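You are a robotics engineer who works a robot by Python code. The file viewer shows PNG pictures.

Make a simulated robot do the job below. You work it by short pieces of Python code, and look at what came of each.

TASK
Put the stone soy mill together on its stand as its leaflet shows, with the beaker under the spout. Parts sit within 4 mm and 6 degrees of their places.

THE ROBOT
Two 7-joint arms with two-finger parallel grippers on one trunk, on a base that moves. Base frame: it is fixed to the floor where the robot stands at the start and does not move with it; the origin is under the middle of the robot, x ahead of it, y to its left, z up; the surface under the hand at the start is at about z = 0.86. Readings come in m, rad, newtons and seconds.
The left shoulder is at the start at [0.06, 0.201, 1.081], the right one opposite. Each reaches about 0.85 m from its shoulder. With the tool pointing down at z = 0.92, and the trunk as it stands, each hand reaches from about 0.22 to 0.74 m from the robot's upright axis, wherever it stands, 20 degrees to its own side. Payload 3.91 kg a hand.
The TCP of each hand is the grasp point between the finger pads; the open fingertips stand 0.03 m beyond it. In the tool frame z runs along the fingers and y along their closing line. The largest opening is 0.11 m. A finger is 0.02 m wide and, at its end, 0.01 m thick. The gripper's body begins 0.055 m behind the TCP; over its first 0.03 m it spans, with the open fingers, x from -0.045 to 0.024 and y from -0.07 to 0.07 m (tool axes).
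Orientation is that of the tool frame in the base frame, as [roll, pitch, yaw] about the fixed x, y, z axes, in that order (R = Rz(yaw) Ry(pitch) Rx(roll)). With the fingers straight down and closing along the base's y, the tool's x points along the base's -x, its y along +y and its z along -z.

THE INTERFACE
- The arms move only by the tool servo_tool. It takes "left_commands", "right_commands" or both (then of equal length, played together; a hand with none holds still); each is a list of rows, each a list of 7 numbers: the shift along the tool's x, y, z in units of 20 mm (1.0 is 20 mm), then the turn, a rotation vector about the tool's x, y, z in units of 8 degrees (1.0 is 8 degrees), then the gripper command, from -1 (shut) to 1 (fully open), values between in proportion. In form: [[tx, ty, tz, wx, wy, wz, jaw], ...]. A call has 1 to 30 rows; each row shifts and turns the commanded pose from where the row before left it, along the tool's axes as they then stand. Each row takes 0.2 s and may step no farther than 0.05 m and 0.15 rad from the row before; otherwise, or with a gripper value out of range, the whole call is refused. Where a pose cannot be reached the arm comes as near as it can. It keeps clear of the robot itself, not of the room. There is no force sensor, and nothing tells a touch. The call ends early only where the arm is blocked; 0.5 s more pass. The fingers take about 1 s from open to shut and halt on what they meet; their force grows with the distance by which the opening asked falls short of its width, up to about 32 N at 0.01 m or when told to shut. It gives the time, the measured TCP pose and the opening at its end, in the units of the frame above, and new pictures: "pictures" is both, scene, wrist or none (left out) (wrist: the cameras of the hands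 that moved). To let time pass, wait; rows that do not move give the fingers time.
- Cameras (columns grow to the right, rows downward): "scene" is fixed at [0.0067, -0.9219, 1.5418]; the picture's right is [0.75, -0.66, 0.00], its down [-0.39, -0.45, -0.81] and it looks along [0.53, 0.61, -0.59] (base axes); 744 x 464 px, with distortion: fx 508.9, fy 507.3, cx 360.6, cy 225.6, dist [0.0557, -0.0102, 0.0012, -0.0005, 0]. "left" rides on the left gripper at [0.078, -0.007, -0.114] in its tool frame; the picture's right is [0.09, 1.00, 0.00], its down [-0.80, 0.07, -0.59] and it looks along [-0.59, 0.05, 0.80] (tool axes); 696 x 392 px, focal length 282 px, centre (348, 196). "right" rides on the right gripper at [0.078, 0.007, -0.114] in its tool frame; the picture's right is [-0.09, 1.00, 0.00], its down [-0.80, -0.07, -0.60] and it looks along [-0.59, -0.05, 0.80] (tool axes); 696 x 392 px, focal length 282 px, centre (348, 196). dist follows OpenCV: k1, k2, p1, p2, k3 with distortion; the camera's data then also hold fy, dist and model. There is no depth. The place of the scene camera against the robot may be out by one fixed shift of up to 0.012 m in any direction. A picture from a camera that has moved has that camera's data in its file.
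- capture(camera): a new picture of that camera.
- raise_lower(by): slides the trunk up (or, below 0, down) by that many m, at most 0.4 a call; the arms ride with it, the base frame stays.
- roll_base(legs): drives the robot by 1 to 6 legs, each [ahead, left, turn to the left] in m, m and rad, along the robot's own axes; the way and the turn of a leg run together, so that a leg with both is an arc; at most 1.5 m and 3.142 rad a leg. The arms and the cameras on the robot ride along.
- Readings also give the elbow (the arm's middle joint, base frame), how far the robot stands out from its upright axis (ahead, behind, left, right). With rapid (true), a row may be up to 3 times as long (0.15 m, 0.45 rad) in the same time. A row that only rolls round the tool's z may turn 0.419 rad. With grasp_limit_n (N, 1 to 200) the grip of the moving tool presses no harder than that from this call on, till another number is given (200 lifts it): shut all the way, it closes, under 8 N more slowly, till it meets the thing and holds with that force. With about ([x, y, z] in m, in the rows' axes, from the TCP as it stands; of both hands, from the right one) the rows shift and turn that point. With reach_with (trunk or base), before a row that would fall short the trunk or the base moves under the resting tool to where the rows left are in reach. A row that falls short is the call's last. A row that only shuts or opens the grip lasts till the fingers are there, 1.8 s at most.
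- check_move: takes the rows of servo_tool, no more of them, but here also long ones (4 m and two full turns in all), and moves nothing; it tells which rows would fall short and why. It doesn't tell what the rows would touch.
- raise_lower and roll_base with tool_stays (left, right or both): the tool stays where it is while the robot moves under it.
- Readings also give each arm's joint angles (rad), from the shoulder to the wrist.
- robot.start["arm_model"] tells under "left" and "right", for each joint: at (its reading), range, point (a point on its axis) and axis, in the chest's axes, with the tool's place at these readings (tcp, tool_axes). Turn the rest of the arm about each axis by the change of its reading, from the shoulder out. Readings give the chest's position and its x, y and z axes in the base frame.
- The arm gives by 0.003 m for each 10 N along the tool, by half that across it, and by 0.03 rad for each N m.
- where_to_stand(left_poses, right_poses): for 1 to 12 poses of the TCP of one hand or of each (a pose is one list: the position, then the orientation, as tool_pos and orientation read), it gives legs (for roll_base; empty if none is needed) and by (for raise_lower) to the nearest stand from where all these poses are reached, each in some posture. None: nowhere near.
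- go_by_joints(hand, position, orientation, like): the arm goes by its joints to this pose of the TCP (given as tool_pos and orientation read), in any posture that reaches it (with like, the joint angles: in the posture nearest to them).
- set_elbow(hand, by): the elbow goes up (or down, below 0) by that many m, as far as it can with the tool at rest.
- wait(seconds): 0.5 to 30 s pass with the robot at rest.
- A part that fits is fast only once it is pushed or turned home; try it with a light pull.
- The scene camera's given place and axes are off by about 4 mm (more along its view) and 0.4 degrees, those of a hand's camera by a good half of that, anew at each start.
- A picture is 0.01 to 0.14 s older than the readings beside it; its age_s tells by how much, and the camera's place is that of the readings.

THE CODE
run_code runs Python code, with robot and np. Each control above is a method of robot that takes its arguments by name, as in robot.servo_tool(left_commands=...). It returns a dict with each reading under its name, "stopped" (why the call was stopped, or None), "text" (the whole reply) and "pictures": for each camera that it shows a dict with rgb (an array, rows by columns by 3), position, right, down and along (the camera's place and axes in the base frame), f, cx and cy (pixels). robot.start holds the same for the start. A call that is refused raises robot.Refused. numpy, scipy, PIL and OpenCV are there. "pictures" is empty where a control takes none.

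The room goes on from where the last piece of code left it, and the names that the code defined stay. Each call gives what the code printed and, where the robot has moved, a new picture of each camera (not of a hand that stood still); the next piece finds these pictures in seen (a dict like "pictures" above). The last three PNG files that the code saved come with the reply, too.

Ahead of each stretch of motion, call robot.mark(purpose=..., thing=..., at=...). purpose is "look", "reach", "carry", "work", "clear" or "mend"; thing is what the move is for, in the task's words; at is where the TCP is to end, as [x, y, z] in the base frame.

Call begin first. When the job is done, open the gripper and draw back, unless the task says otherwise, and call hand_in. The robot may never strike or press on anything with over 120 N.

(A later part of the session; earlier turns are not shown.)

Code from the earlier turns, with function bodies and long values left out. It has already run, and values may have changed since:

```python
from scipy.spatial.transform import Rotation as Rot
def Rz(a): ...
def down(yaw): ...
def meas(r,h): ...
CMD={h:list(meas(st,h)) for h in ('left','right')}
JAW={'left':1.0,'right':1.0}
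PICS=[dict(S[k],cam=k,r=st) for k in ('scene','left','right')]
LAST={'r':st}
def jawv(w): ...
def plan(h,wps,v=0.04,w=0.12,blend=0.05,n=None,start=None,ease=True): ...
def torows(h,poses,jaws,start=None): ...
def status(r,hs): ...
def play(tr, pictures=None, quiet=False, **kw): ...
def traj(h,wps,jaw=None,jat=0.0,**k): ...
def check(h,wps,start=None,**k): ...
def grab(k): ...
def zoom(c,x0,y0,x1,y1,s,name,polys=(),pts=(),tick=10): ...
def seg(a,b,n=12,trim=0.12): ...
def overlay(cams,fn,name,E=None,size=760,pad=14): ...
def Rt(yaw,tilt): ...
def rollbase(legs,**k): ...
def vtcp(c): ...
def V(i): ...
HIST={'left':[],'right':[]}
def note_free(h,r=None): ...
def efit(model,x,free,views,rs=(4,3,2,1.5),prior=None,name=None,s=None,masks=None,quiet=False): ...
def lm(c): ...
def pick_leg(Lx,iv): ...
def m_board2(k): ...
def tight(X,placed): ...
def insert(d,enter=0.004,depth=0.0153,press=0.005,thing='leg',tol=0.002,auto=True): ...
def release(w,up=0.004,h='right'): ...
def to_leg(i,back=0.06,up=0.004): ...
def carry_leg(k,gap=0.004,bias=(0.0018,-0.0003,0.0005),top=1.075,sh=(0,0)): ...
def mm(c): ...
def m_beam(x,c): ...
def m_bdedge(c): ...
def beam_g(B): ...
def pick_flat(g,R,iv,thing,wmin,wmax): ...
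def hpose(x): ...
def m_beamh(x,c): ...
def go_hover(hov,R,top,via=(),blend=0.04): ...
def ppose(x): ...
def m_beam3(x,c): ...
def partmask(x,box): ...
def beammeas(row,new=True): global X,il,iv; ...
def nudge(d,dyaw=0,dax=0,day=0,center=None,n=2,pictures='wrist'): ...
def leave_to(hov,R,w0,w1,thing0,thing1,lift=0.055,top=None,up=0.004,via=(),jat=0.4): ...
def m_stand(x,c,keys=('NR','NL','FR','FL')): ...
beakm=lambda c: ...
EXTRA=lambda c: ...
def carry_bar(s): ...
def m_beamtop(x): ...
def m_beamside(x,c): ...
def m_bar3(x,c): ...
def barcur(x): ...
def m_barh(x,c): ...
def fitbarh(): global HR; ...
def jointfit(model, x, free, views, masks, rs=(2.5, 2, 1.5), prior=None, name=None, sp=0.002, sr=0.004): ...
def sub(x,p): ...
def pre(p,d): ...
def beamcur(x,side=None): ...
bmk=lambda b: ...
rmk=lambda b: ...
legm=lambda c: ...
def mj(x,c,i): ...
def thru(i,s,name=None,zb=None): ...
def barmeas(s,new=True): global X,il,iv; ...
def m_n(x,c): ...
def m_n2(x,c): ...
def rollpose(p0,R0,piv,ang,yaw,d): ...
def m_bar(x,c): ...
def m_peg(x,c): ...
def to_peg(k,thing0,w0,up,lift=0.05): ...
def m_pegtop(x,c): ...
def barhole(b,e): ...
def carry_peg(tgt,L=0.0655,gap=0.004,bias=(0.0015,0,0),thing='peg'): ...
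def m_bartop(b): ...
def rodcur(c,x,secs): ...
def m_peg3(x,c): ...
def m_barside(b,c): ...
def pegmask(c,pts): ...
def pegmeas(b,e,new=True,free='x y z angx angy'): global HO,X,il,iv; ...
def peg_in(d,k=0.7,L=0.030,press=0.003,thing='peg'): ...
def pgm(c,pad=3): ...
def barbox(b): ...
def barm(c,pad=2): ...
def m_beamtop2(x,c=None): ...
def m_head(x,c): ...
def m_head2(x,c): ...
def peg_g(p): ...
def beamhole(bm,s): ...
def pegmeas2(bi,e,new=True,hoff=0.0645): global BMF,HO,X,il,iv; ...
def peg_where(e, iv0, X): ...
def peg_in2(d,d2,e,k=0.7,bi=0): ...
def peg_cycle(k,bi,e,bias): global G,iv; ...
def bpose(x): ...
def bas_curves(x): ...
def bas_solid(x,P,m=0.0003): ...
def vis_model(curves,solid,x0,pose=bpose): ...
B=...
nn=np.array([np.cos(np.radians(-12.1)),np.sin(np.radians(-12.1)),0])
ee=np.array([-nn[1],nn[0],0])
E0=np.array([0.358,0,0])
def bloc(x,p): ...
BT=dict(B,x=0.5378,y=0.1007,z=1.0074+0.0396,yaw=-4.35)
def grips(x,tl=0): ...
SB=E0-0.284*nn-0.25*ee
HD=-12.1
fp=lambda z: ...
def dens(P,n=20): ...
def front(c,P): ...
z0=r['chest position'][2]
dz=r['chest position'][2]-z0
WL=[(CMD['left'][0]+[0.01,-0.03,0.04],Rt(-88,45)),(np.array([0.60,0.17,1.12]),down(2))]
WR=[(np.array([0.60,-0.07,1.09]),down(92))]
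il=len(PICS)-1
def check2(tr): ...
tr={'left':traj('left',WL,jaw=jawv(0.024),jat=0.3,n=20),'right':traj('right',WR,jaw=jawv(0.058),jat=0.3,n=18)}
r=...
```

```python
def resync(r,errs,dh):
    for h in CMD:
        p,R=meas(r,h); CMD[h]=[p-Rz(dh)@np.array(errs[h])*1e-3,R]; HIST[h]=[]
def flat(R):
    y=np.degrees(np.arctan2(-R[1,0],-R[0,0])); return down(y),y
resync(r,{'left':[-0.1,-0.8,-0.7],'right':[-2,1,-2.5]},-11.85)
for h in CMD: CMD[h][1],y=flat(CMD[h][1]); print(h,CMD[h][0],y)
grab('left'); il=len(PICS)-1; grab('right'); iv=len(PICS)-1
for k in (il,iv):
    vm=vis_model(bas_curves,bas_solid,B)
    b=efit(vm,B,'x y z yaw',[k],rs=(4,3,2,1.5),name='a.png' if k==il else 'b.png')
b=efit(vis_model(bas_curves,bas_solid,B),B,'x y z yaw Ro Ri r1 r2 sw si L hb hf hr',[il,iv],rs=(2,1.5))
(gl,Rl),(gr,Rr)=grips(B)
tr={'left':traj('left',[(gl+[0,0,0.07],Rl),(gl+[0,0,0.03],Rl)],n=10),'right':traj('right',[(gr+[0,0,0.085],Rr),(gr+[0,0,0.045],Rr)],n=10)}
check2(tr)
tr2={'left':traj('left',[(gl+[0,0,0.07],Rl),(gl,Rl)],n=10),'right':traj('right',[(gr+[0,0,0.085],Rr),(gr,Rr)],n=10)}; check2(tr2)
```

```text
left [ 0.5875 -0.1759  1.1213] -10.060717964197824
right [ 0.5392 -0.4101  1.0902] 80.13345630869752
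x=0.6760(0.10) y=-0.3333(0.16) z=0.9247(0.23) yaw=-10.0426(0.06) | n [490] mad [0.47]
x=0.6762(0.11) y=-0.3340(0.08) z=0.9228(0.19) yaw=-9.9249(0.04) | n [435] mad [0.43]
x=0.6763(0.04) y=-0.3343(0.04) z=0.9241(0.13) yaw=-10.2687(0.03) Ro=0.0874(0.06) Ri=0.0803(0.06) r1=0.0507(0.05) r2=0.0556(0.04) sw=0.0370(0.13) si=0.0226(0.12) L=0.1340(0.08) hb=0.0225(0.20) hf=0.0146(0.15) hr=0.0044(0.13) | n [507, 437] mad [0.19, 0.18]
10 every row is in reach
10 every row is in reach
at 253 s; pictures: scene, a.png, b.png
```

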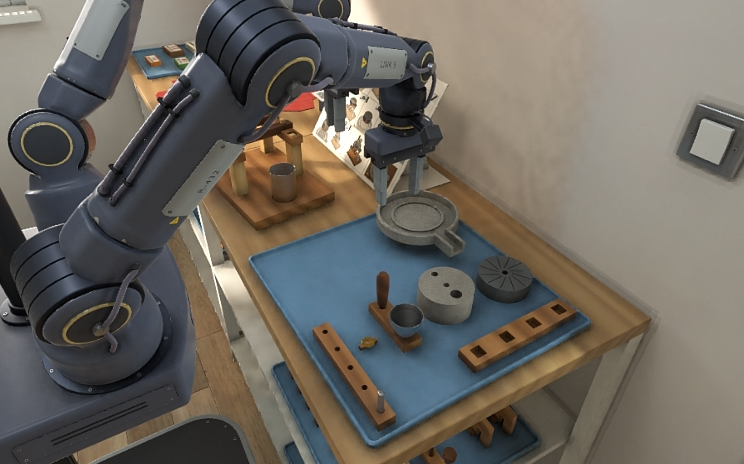

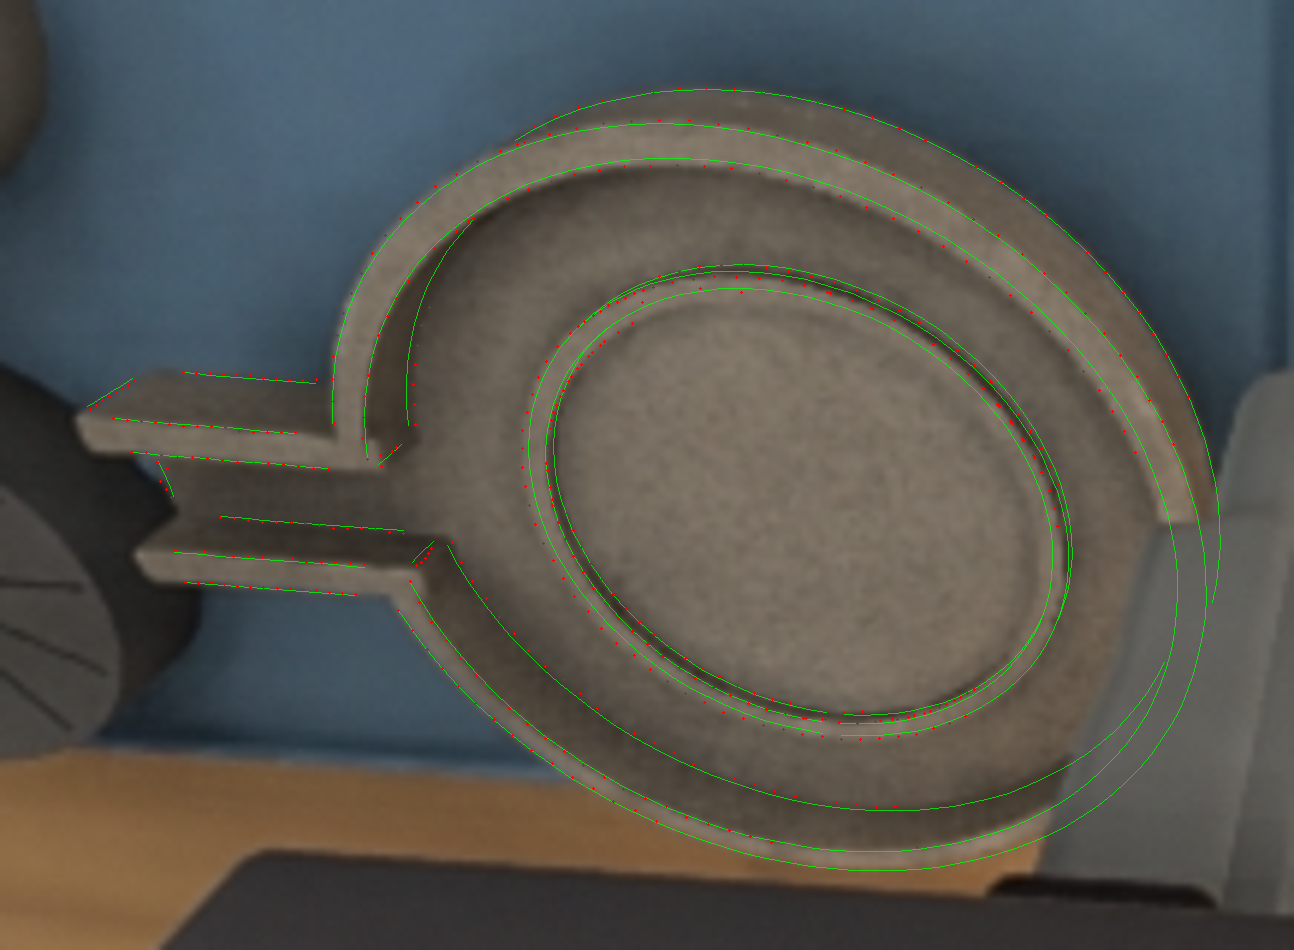

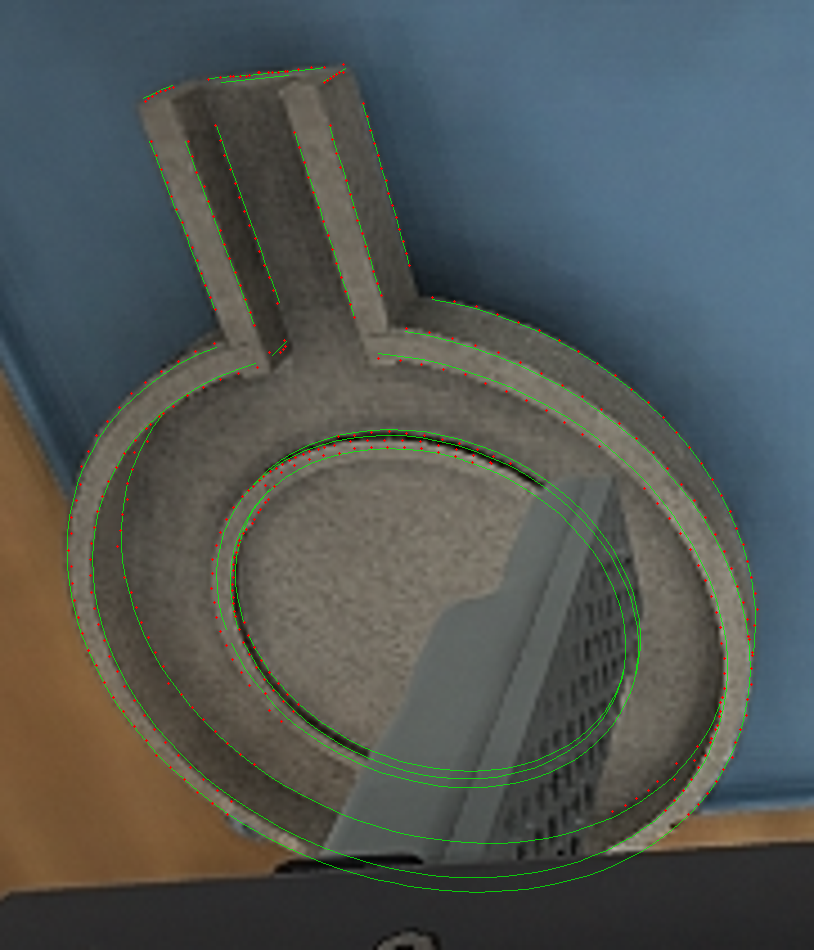

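```python
B=dict(b,z=0.9232,yaw=-10.1,hf=0.015,hr=0.004,r1=0.0509)
(gl,Rl),(gr,Rr)=grips(B)
robot.mark(purpose='reach',thing='basin',at=(gr+[0,0,0.045]).tolist())
tr={'left':traj('left',[(gl+[0,0,0.08],Rl),(gl+[0,0,0.03],Rl)],n=10),'right':traj('right',[(gr+[0,0,0.095],Rr),(gr+[0,0,0.045],Rr)],n=10)}
n0=len(PICS); r=play(tr,pictures='wrist'); note_free('left'); note_free('right')
def lastpics(): 
    d={PICS[k]['cam']:k for k in range(len(PICS)-2,len(PICS))}; return d['left'],d['right']
il,iv=lastpics(); print(il,iv,r['left_joint angles'],r['right_joint angles'])
BL=efit(vis_model(bas_curves,bas_solid,B),B,'x y z yaw angx angy',[il],rs=(4,3,2,1.5),name='a.png',prior={'angx':0.3,'angy':0.3})
BR=efit(vis_model(bas_curves,bas_solid,B),B,'x y z yaw angx angy',[iv],rs=(4,3,2,1.5),name='b.png',prior={'angx':0.3,'angy':0.3})
for h,k,x,i in (('left',il,BL,0),('right',iv,BR,1)):
    p,R=vtcp(V(k)); g,Rg=grips(x)[i]; print(h,'to grip',((g-p)*1e3).round(1),'rot',np.degrees(Rot.from_matrix(Rg@R.T).as_rotvec()).round(2))
```

```text
left t=255.3 pos [ 0.6922 -0.2514  0.9719] err mm [ 1.2  0.2 -0.3] rot err deg [ 0.03 -0.01  0.04] open 0.0236 stop None
right t=255.3 pos [ 0.6546 -0.4452  0.9687] err mm [-1.7  1.4 -3.5] rot err deg [ 0.04 -0.1   0.23] open 0.0577 stop None
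148 147 [-0.169, 1.295, 0.197, 0.625, -0.546, 1.347, 0.422] [-0.07, 1.23, 0.183, 0.695, -0.539, 1.312, -1.307]
x=0.6773(0.04) y=-0.3341(0.04) z=0.9248(0.10) yaw=-10.3296(0.05) angx=-0.1145(0.08) angy=-0.0010(0.07) | n [366] mad [0.28]
x=0.6760(0.14) y=-0.3346(0.12) z=0.9243(0.23) yaw=-9.9895(0.08) angx=0.3892(0.17) angy=-0.0390(0.20) | n [194] mad [0.23]
left to grip [  0.3   0.3 -28.1] rot [-0.06  0.05 -0.32]
right to grip [  1.5  -1.6 -41. ] rot [-0.01 -0.02 -0.19]
at 255 s; pictures: scene, right, left, a.png, b.png
```

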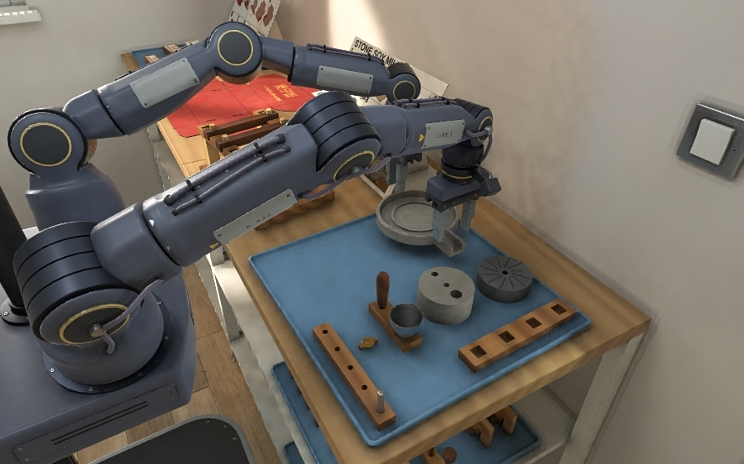

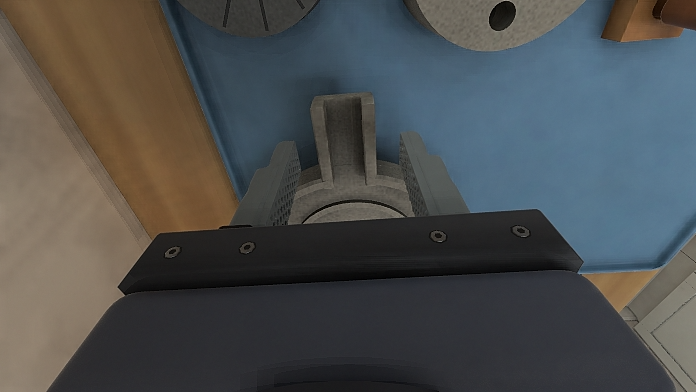

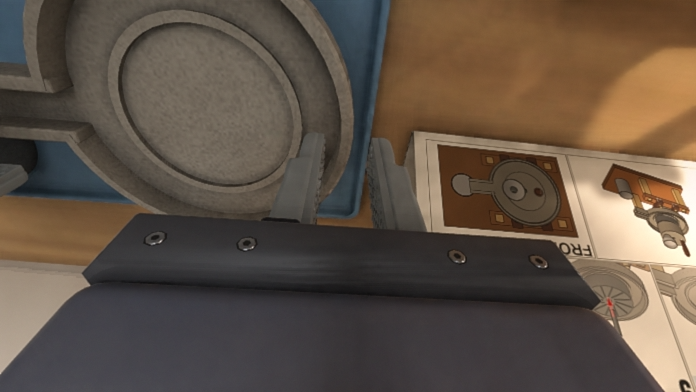

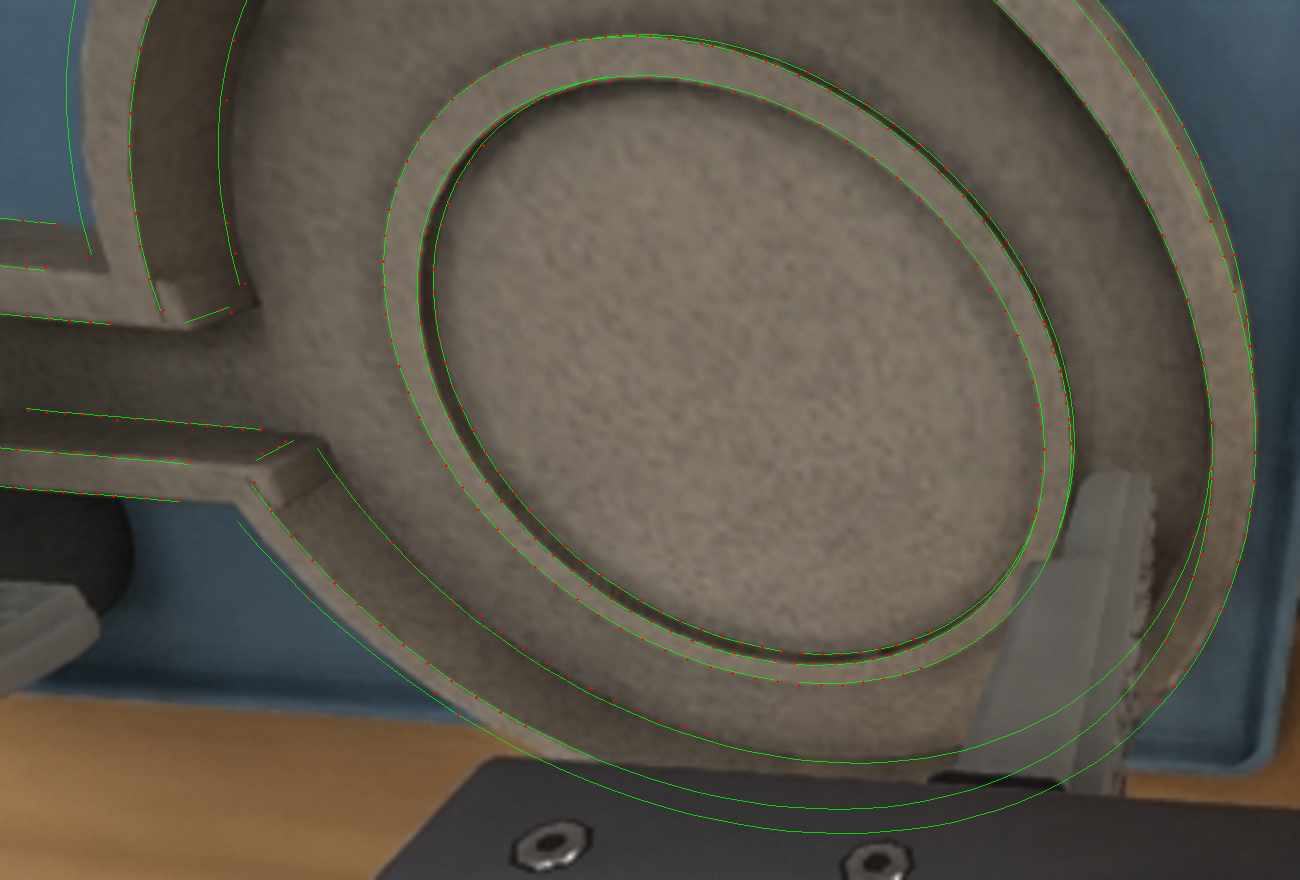

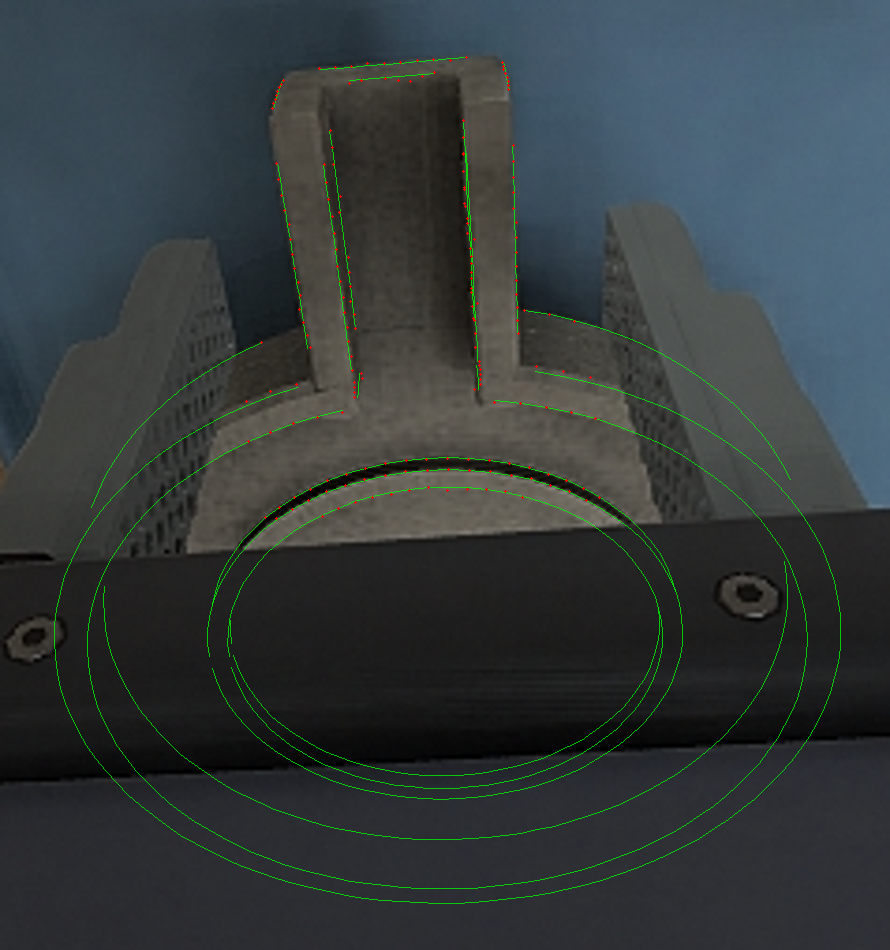

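```python
zoom(PICS[il],0,0,380,230,3.4,'c.png',tick=20)
vws=[145,146,147,148]; print([PICS[k]['cam'] for k in vws])
best=None
for Ro,Ri in ((0.086,0.079),(0.085,0.078),(0.087,0.080)):
    x=dict(BL,Ro=Ro,Ri=Ri,angx=0,angy=0)
    x=efit(vis_model(bas_curves,bas_solid,x),x,'x y z yaw Ro Ri r1 r2 sw si L hb hf hr',[il],rs=(4,3,2,1.5),name='a.png',prior={'z':0.001})
```

```text
['left', 'right', 'right', 'left']
x=0.6774(0.37) y=-0.3342(0.57) z=0.9248(1.00) yaw=-10.4209(0.03) Ro=0.0875(0.57) Ri=0.0804(0.52) r1=0.0506(0.33) r2=0.0557(0.36) sw=0.0370(0.27) si=0.0223(0.18) L=0.1084(0.80) hb=0.0231(0.72) hf=0.0146(0.14) hr=0.0037(0.08) | n [382] mad [0.13]
x=0.6774(0.37) y=-0.3342(0.57) z=0.9248(1.00) yaw=-10.3822(0.04) Ro=0.0855(0.55) Ri=0.0784(0.51) r1=0.0506(0.33) r2=0.0557(0.36) sw=0.0369(0.28) si=0.0225(0.19) L=0.1096(1.05) hb=0.0217(0.68) hf=0.0147(0.15) hr=0.0037(0.07) | n [397] mad [0.15]
x=0.6774(0.37) y=-0.3342(0.57) z=0.9248(1.00) yaw=-10.8197(0.13) Ro=0.0875(0.57) Ri=0.0804(0.52) r1=0.0506(0.33) r2=0.0557(0.36) sw=0.0374(0.40) si=0.0223(0.44) L=0.0194(0.45) hb=0.0229(0.85) hf=0.0147(0.14) hr=0.0038(0.07) | n [359] mad [0.14]
at 255 s; pictures: c.png, a.png
```

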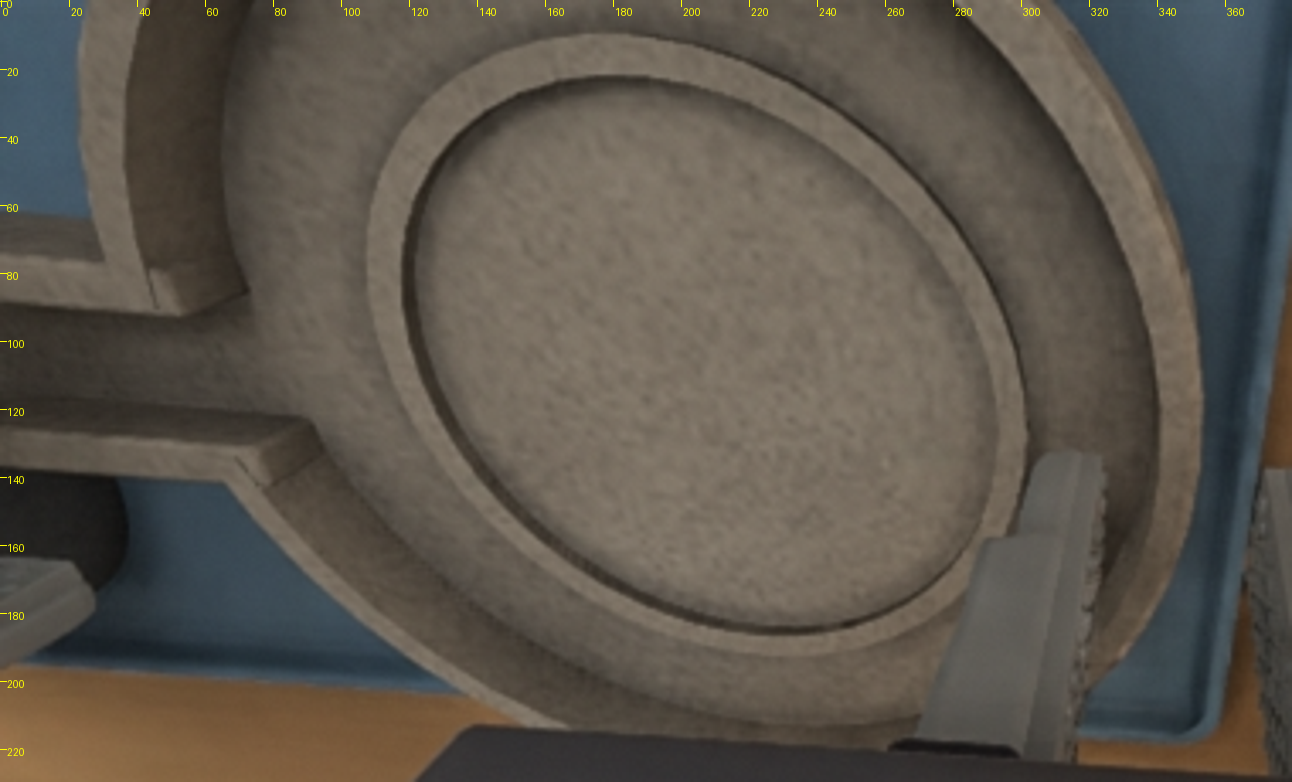

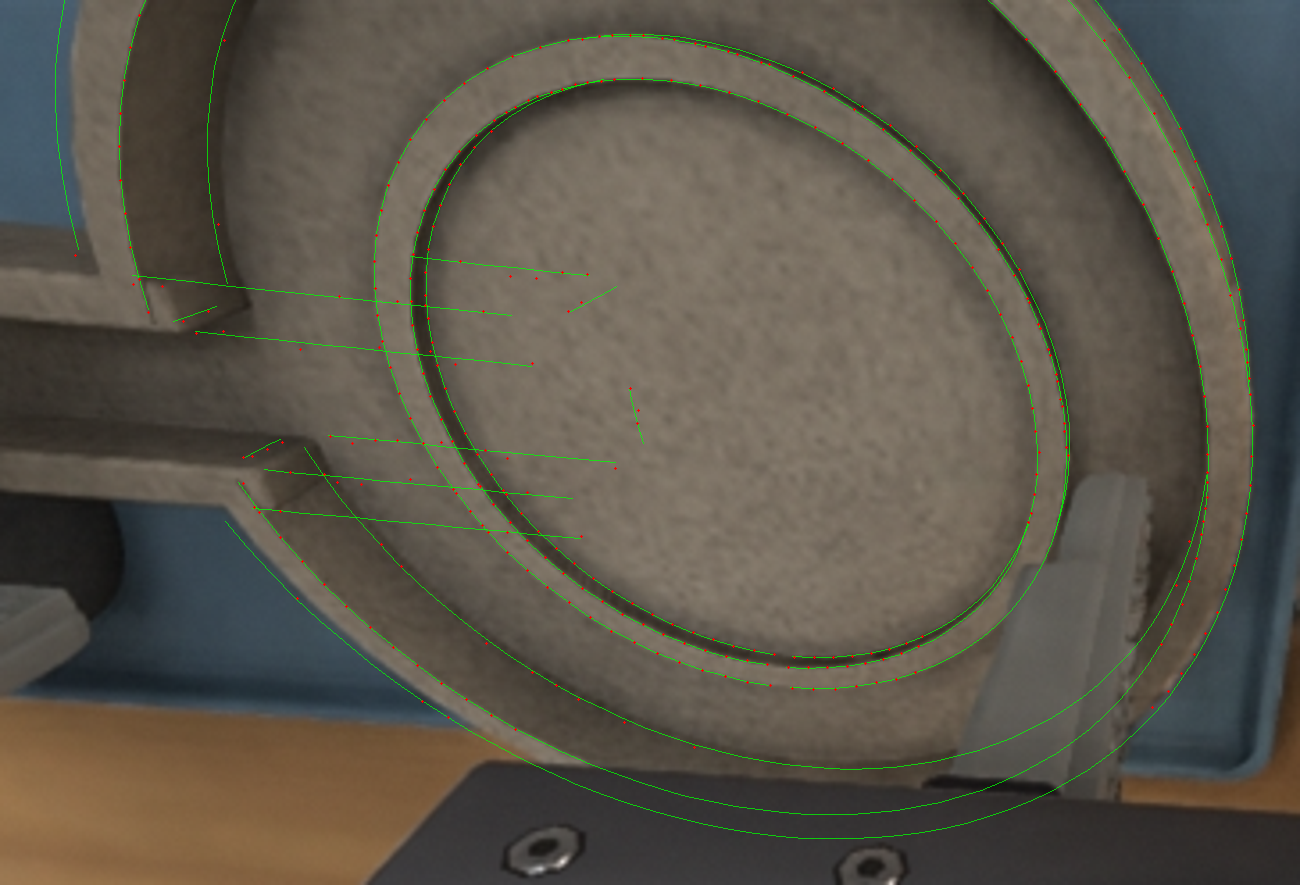

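```python
B=dict(B,x=0.6770,y=-0.3343,z=0.9243,yaw=-10.25,Ro=0.0868,Ri=0.0797,r1=0.0507,r2=0.0558,hf=0.0147,hr=0.0038,hb=0.0225,sw=0.037,si=0.0224)
robot.mark(purpose='reach',thing='basin',at=gr.tolist())
tr={'left':traj('left',[(CMD['left'][0]+[0.0001,-0.0005,-0.0275],Rz(-0.2)@CMD['left'][1])],n=5),'right':traj('right',[(CMD['right'][0]+[0.0013,-0.001,-0.0415],Rz(-0.15)@CMD['right'][1])],n=5)}
r=play(tr,pictures='wrist'); il,iv=lastpics()
BL=efit(vis_model(bas_curves,bas_solid,B),B,'x y z yaw angx angy',[il],rs=(4,3,2,1.5),prior={'angx':0.3,'angy':0.3})
BR=efit(vis_model(bas_curves,bas_solid,B),B,'x y z yaw angx angy',[iv],rs=(4,3,2,1.5),prior={'angx':0.3,'angy':0.3})
ok=True
for h,k,x,i in (('left',il,BL,0),('right',iv,BR,1)):
    p,R=vtcp(V(k)); o,Rb=bpose(x); l=Rb.T@(p-o); print(h,'tcp in basin',(l*1e3).round(1))
    ok&= (abs(l[1]-0.083)<0.003 and l[2]<0.022) if h=='left' else abs(l[0])<0.003
if ok:
    r=play({h:([tuple(CMD[h])],[-1]) for h in CMD},pictures='wrist')
```

```text
left t=257.4 pos [ 0.6907 -0.2519  0.9416] err mm [-0.4  0.2 -3.1] rot err deg [ 0.03 -0.01  0.24] open 0.0236 stop None
right t=257.4 pos [ 0.6562 -0.4459  0.9275] err mm [-1.4  1.7 -3.2] rot err deg [ 0.03  0.15 -0.07] open 0.0577 stop None
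x=0.6765(0.03) y=-0.3342(0.06) z=0.9243(0.10) yaw=-9.9242(0.06) angx=0.1133(0.09) angy=0.4897(0.07) | n [273] mad [0.25]
x=0.6756(0.22) y=-0.3350(0.12) z=0.9231(0.45) yaw=-9.8716(0.12) angx=0.1976(0.24) angy=0.0788(0.21) | n [117] mad [0.26]
left tcp in basin [-1.  82.8 17.8]
right tcp in basin [  -0.4 -113.5    4.7]
left t=258.6 pos [ 0.6908 -0.2521  0.9417] err mm [-0.3  0.  -3. ] rot err deg [0.05 0.11 0.24] open 0.0104 stop None
right t=258.6 pos [ 0.6564 -0.445   0.9257] err mm [-1.2  2.6 -5. ] rot err deg [ 0.03  0.15 -0.07] open 0.038 stop None
at 259 s; pictures: scene, right, left
```

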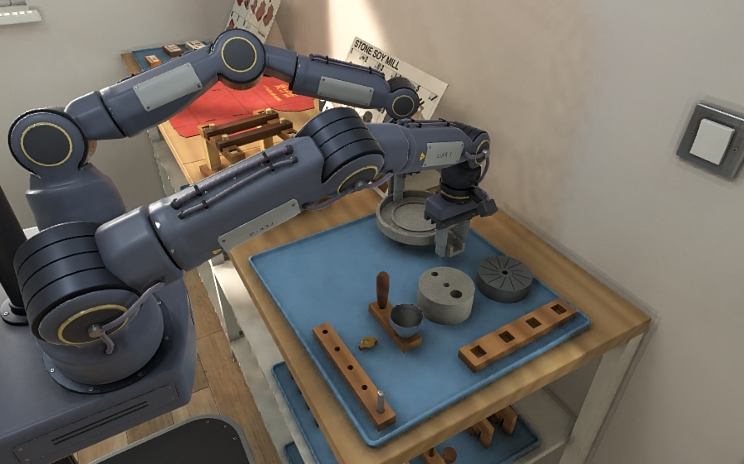

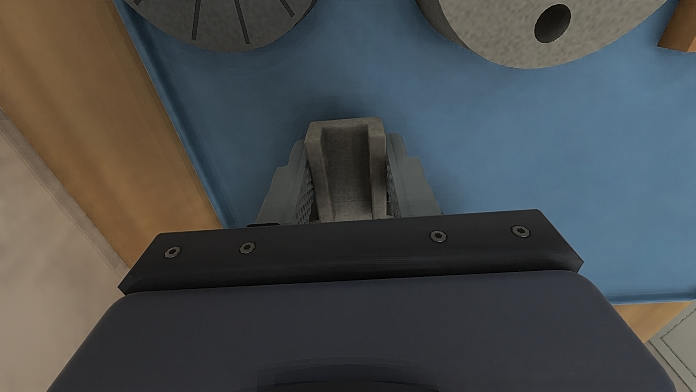

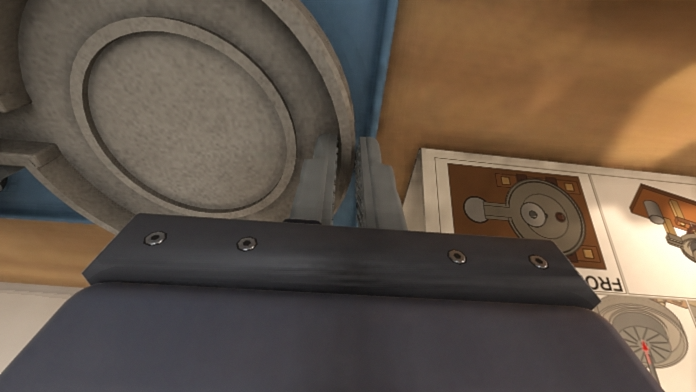

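```python
r=play({h:([tuple(CMD[h])],[-1]) for h in CMD},pictures='wrist'); il,iv=lastpics()
zoom(PICS[il],280,100,420,230,7,'a.png'); zoom(PICS[iv],270,100,430,230,6,'b.png')
```

```text
left t=258.9 pos [ 0.6908 -0.2521  0.9417] err mm [-0.3  0.  -3. ] rot err deg [0.05 0.11 0.24] open 0.0104 stop None
right t=258.9 pos [ 0.6564 -0.445   0.9257] err mm [-1.2  2.6 -5. ] rot err deg [ 0.03  0.15 -0.07] open 0.038 stop None
at 259 s; pictures: scene, a.png, b.png
```

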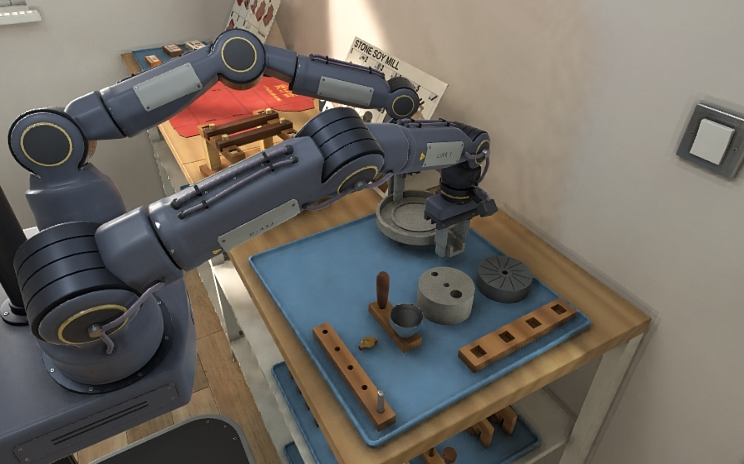

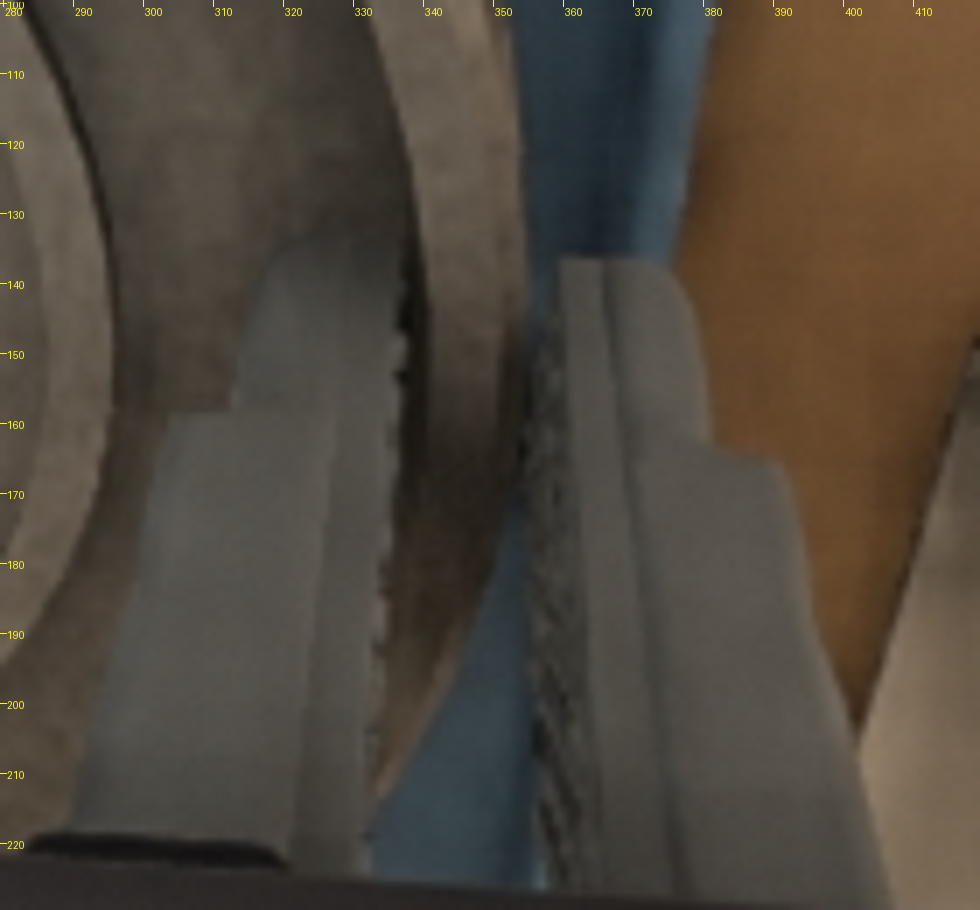

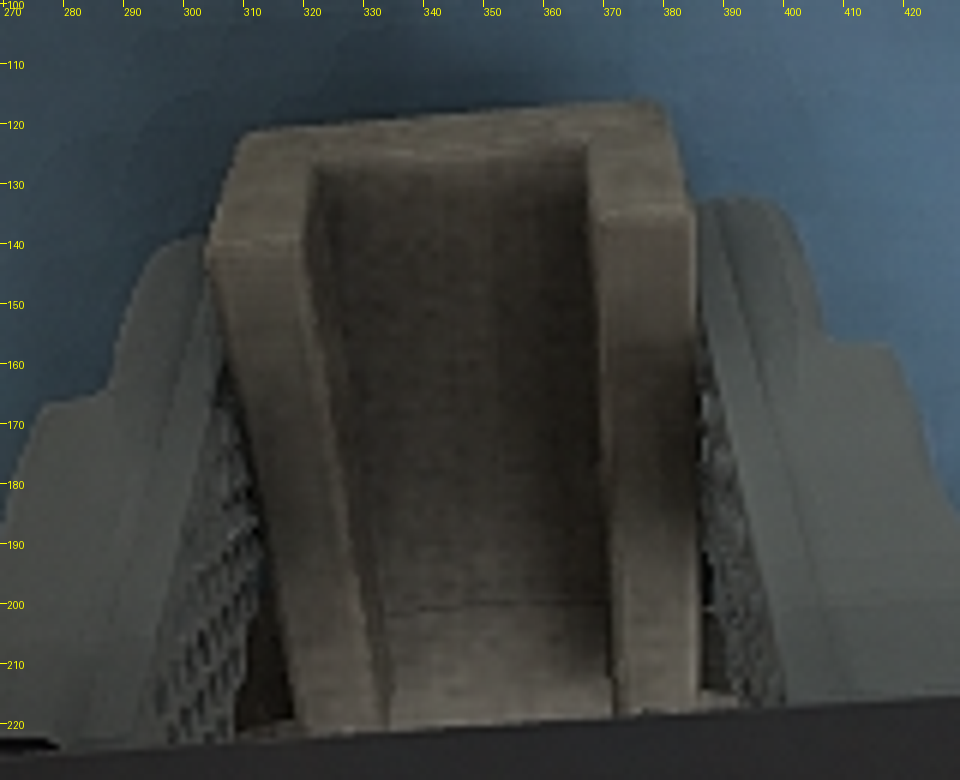

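```python
def inhand(k,x0,name=None,quiet=True,pr=1.0):
    x=efit(vis_model(bas_curves,bas_solid,x0),x0,'x y z yaw angx angy',[k],rs=(4,3,2,1.5),prior={'angx':pr,'angy':pr},name=name,quiet=quiet)
    p,R=vtcp(V(k)); o,Rb=bpose(x); return x,Rb.T@(p-o),Rb.T@R
_,l0,Rl0=inhand(il,BL); _,r0_,Rr0=inhand(iv,BR); print(l0*1e3,r0_*1e3)
OB=[np.array([B['x'],B['y'],B['z']]),Rz(-10.0)]
REL={h:[OB[1].T@(CMD[h][0]-OB[0]),OB[1].T@CMD[h][1]] for h in CMD}
def objtr(poses): return {h:([(p+R@REL[h][0],R@REL[h][1]) for p,R in poses],[-1]*len(poses)) for h in CMD}
def objplay(poses,**k):
    r=play(objtr(poses),**k); OB[0],OB[1]=poses[-1][0].copy(),poses[-1][1].copy(); return r
def guess(k,h,l,Rl):
    p,R=vtcp(V(k)); Rb=R@Rl.T; o=p-Rb@l; e=Rot.from_matrix(Rb).as_euler('ZXY',degrees=True)
    return dict(B,x=o[0],y=o[1],z=o[2],yaw=e[0],angx=e[1],angy=e[2])
robot.mark(purpose='carry',thing='basin',at=(bloc(BT,[0,-0.114,0.004])).tolist())
r=objplay(plan('left',[(OB[0]+[0,0,0.033],OB[1])],start=OB,v=0.008),pictures='wrist'); il,iv=lastpics()
x,l1,Rl1=inhand(il,guess(il,'left',l0,Rl0),'a.png',False); print(l1*1e3,np.degrees(Rot.from_matrix(Rl1@Rl0.T).as_rotvec()))
x,r1_,Rr1=inhand(iv,guess(iv,'right',r0_,Rr0),'b.png',False); print(r1_*1e3,np.degrees(Rot.from_matrix(Rr1@Rr0.T).as_rotvec()))
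```

```text
[-0.6986 83.3417 19.1536] [   0.1293 -113.5032    4.7661]
left t=260.7 pos [ 0.6925 -0.2524  0.9745] err mm [ 1.4 -0.3 -3.2] rot err deg [-0.06  0.19  0.53] open 0.0104 stop None
right t=260.7 pos [ 0.6572 -0.4454  0.9611] err mm [-0.4  2.2 -2.6] rot err deg [ 0.    0.33 -0.02] open 0.038 stop None
x=0.6782(0.03) y=-0.3345(0.04) z=0.9562(0.07) yaw=-9.7731(0.06) angx=-0.2818(0.06) angy=0.2018(0.06) | n [277] mad [0.13]
[-0.7386 83.297  19.2586] [ 0.1761 -0.0144 -0.0007]
x=0.6764(0.29) y=-0.3343(0.19) z=0.9571(1.30) yaw=-9.9967(0.15) angx=0.3934(0.65) angy=0.5346(0.28) | n [83] mad [0.22]
[   0.1995 -113.4063    4.5106] [-0.014   0.2222  0.1126]
at 261 s; pictures: scene, right, left, a.png, b.png
```

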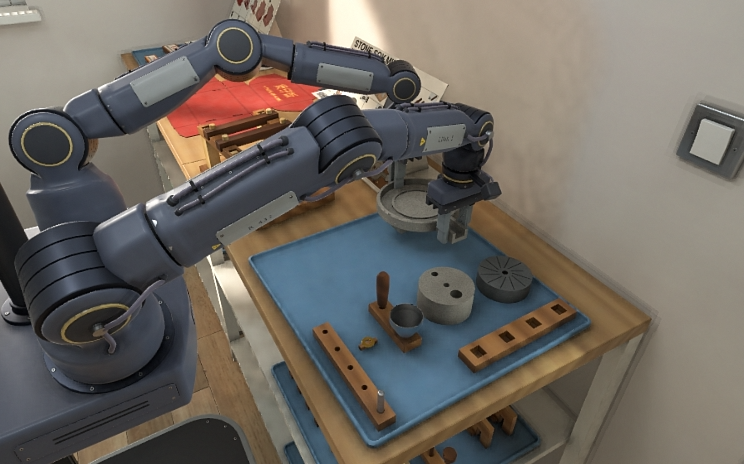

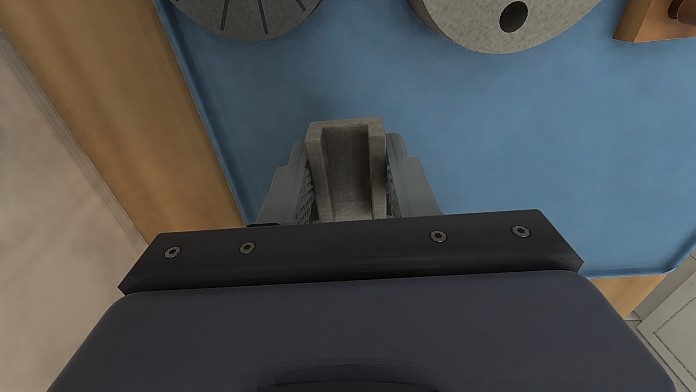

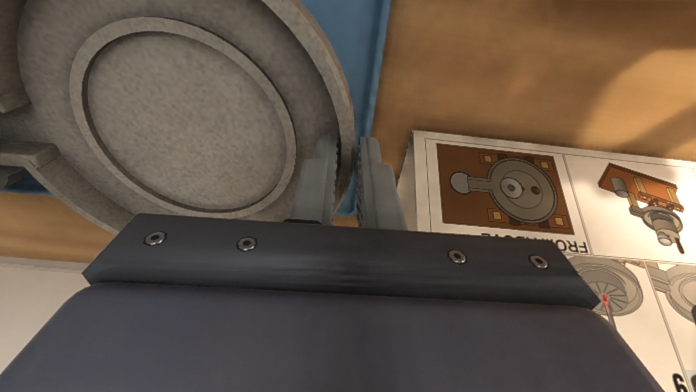

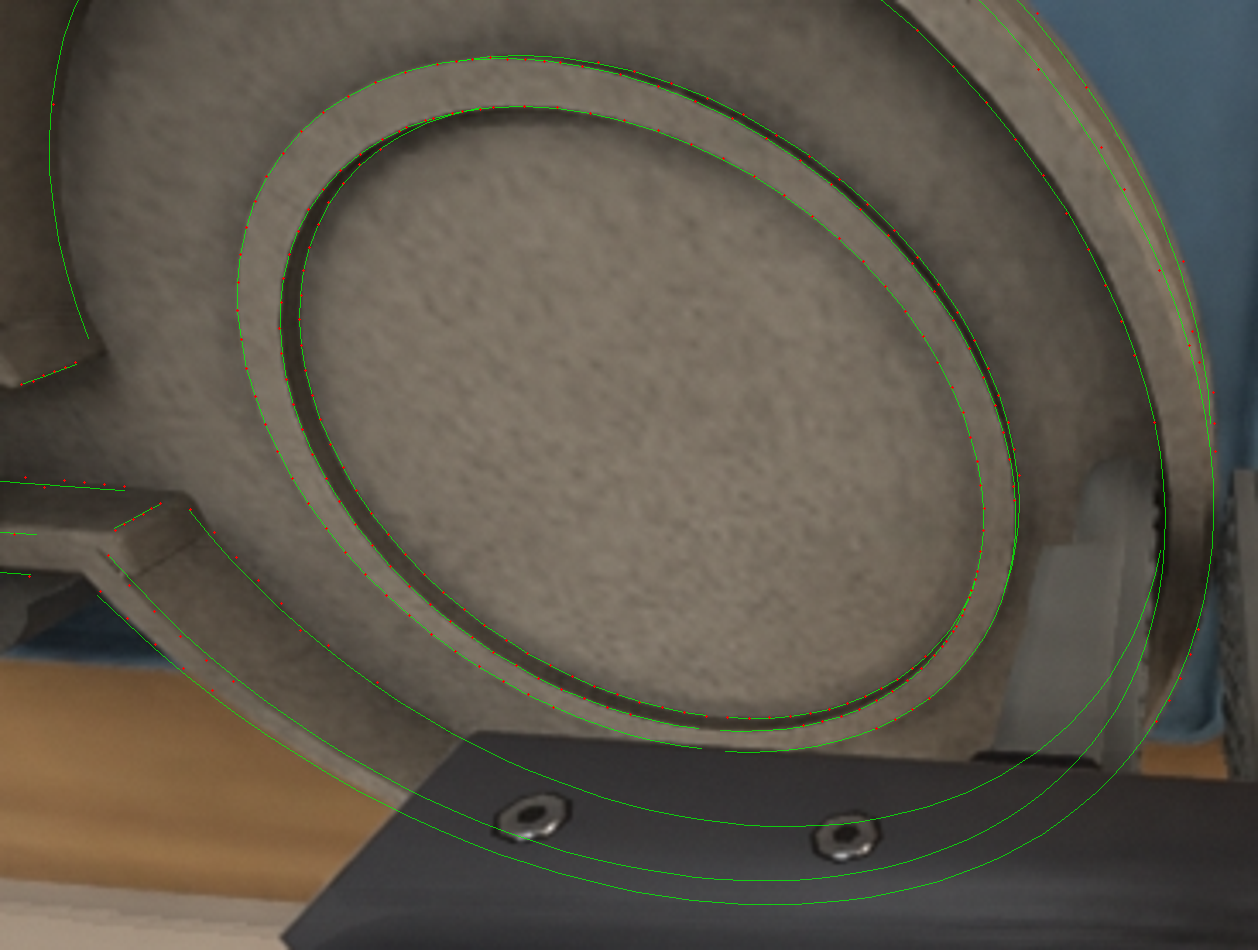

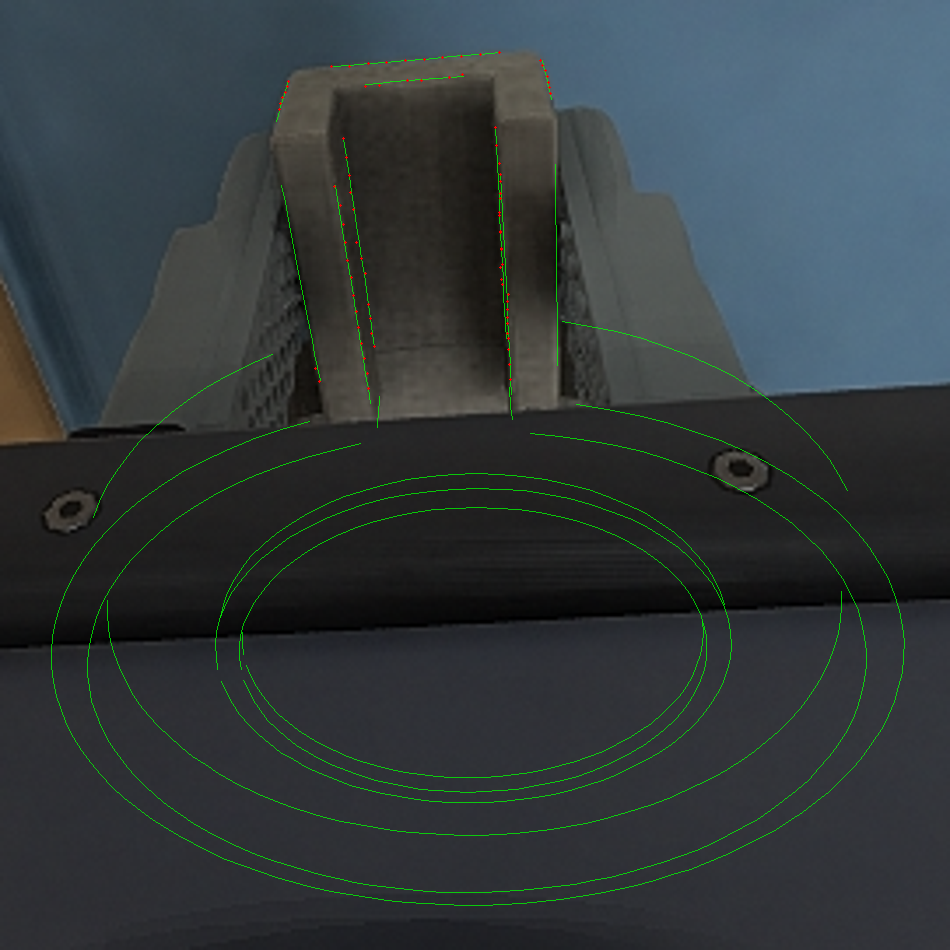

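```python
ey=np.array([0.2068,0.9784,0]); ROLL=0.24
MC=np.array([0.5376,0.1006,0])
pre=MC-ROLL*ey+[0,0,1.108]
poses=plan('left',[(OB[0]+[-0.02,0.003,0.07],OB[1]),(np.r_[pre[:2]+[0.05,-0.06],1.108],Rz(-6)),(pre,Rz(-4.4))],start=OB,v=0.028,blend=[0.04,0.05])
print(len(poses))
if check2(objtr(poses)):
    r=objplay(poses)
    c0=np.array(r['chest position']); A0=np.array(r['chest axes']); e0={h:meas(r,h)[0]-CMD[h][0] for h in CMD}
    if not r['stopped'] and r['left_opening']>0.008 and r['right_opening']>0.035:
        r=robot.roll_base(legs=[[0,ROLL,0]]); LAST['r']=r; print(r['stopped'],r['chest position'],r['chest axes'])
        c1=np.array(r['chest position']); A1=np.array(r['chest axes']); dh=np.degrees(np.arctan2(-A1[0,1],A1[0,0])-np.arctan2(-A0[0,1],A0[0,0]))
        print(c1-c0,dh)
```

```text
15
15 every row is in reach
left t=264.2 pos [ 0.4942 -0.0508  1.1248] err mm [ 0.2  0.3 -3.6] rot err deg [-0.23 -0.33  0.25] open 0.0104 stop None
right t=264.2 pos [ 0.4783 -0.2466  1.1102] err mm [-1.4  2.2 -4.2] rot err deg [-0.1   0.21 -0.23] open 0.038 stop None
None [0.0783, 0.0526, 1.141] [[0.9783, -0.2072, -0.0027], [0.2072, 0.9783, 0.0003], [0.0026, -0.0008, 1.0]]
[0.048  0.2314 0.0001] 0.04721475467607679
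at 266 s; pictures: scene, right, left
```

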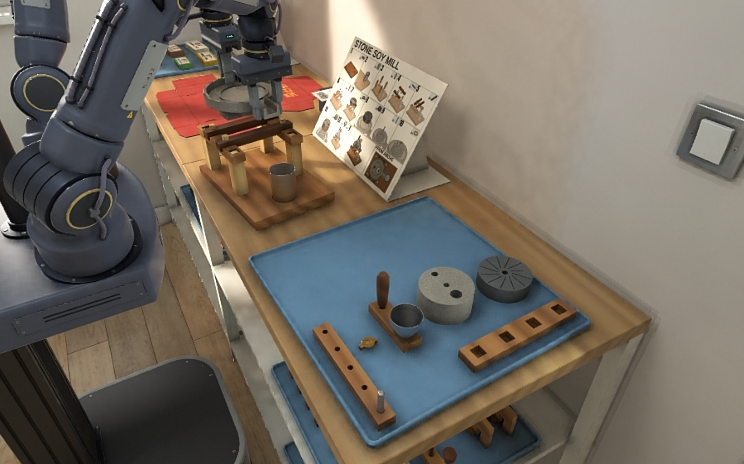

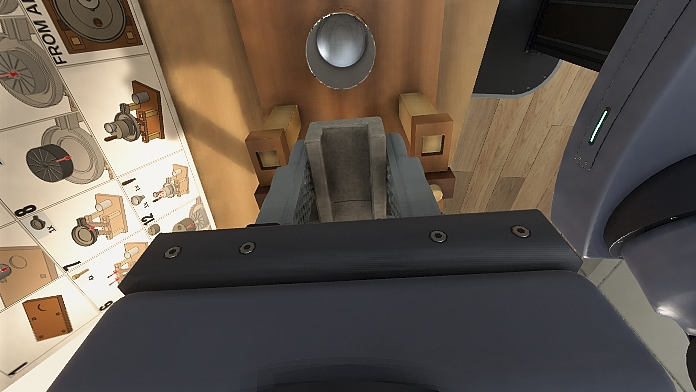

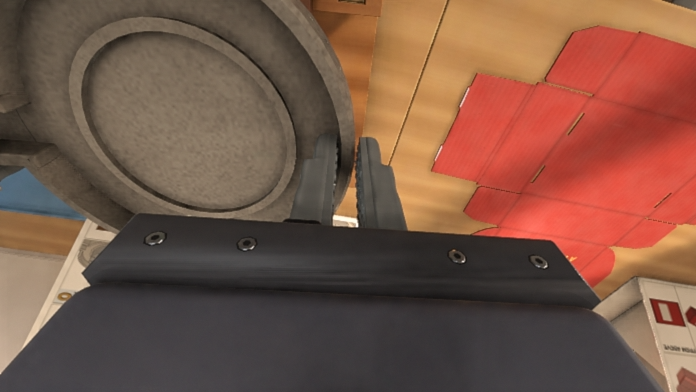

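```python
for h in CMD: CMD[h][0]=c1+Rz(dh)@(CMD[h][0]-c0); CMD[h][1]=Rz(dh)@CMD[h][1]; HIST[h]=[]
OB=[c1+Rz(dh)@(OB[0]-c0),Rz(dh)@OB[1]]; status(r,CMD)
grab('left'); il=len(PICS)-1; grab('right'); iv=len(PICS)-1
def m_keel(x,c):
    o,R=bpose(x['B']); a,b,z=x['kx']/2,x['ky']/2,-x['kz']; cur=[]
    cur+=[seg([-a,-b+0.002,z],[-a,b-0.002,z],16)]
    cl=R.T@(c['position']-o)
    if cl[1]>b: cur+=[seg([-a+0.002,b,z],[-a+0.03,b,z],12)]
    if cl[1]<-b: cur+=[seg([-a+0.002,-b,z],[-a+0.03,-b,z],12)]
    return [o+p@R.T for p in cur]
K=dict(B=B,kx=0.112,ky=0.044,kz=0.059)
for k in (122,135,143,145,141):
    c=V(k); 
    if PICS[k]['cam']!='scene':
        bk=efit(vis_model(bas_curves,bas_solid,B),B,'x y z yaw',[k],rs=(3,2,1.5),prior={'yaw':0.1})
    else: bk=efit(vis_model(bas_curves,bas_solid,B),B,'x y yaw',[k],rs=(3,2,1.5))
    globals()['K%d'%k]=dict(K,B=bk)
def bright(c): return dict(c,rgb=np.clip(255*(c['rgb']/110.)**0.7,0,255).astype(np.uint8))
overlay([bright(V(k)) for k in (122,135,143,141)],lambda c,it=iter([122,135,143,141]):m_keel(globals()['K%d'%next(it)],c),'a.png',pad=8,size=600)
```

```text
left t=266.0 pos [0.5425 0.1775 1.1246] err mm [ 0.6 -3.2 -3.9] rot err deg [ 0.01 -0.29  0.21] open 0.0104 stop None
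right t=266.0 pos [ 0.5272 -0.0181  1.1097] err mm [-0.5 -1.  -4.8] rot err deg [-0.15  0.33 -0.11] open 0.038 stop None
x=0.6753(1.26) y=-0.3339(2.59) z=0.9217(1.66) yaw=-10.2166(0.10) | n [89] mad [0.42]
x=0.6718(1.21) y=-0.3265(2.74) z=0.9282(1.64) yaw=-10.2511(0.10) | n [124] mad [0.29]
x=0.6745(0.71) y=-0.3288(1.69) z=0.9265(1.06) yaw=-10.2627(0.10) | n [200] mad [0.31]
x=0.6756(0.08) y=-0.3334(0.13) z=0.9258(0.19) yaw=-10.2062(0.04) | n [503] mad [0.26]
x=0.6749(0.11) y=-0.3367(0.11) yaw=-10.1096(0.08) | n [646] mad [0.29]
at 266 s; pictures: a.png
```

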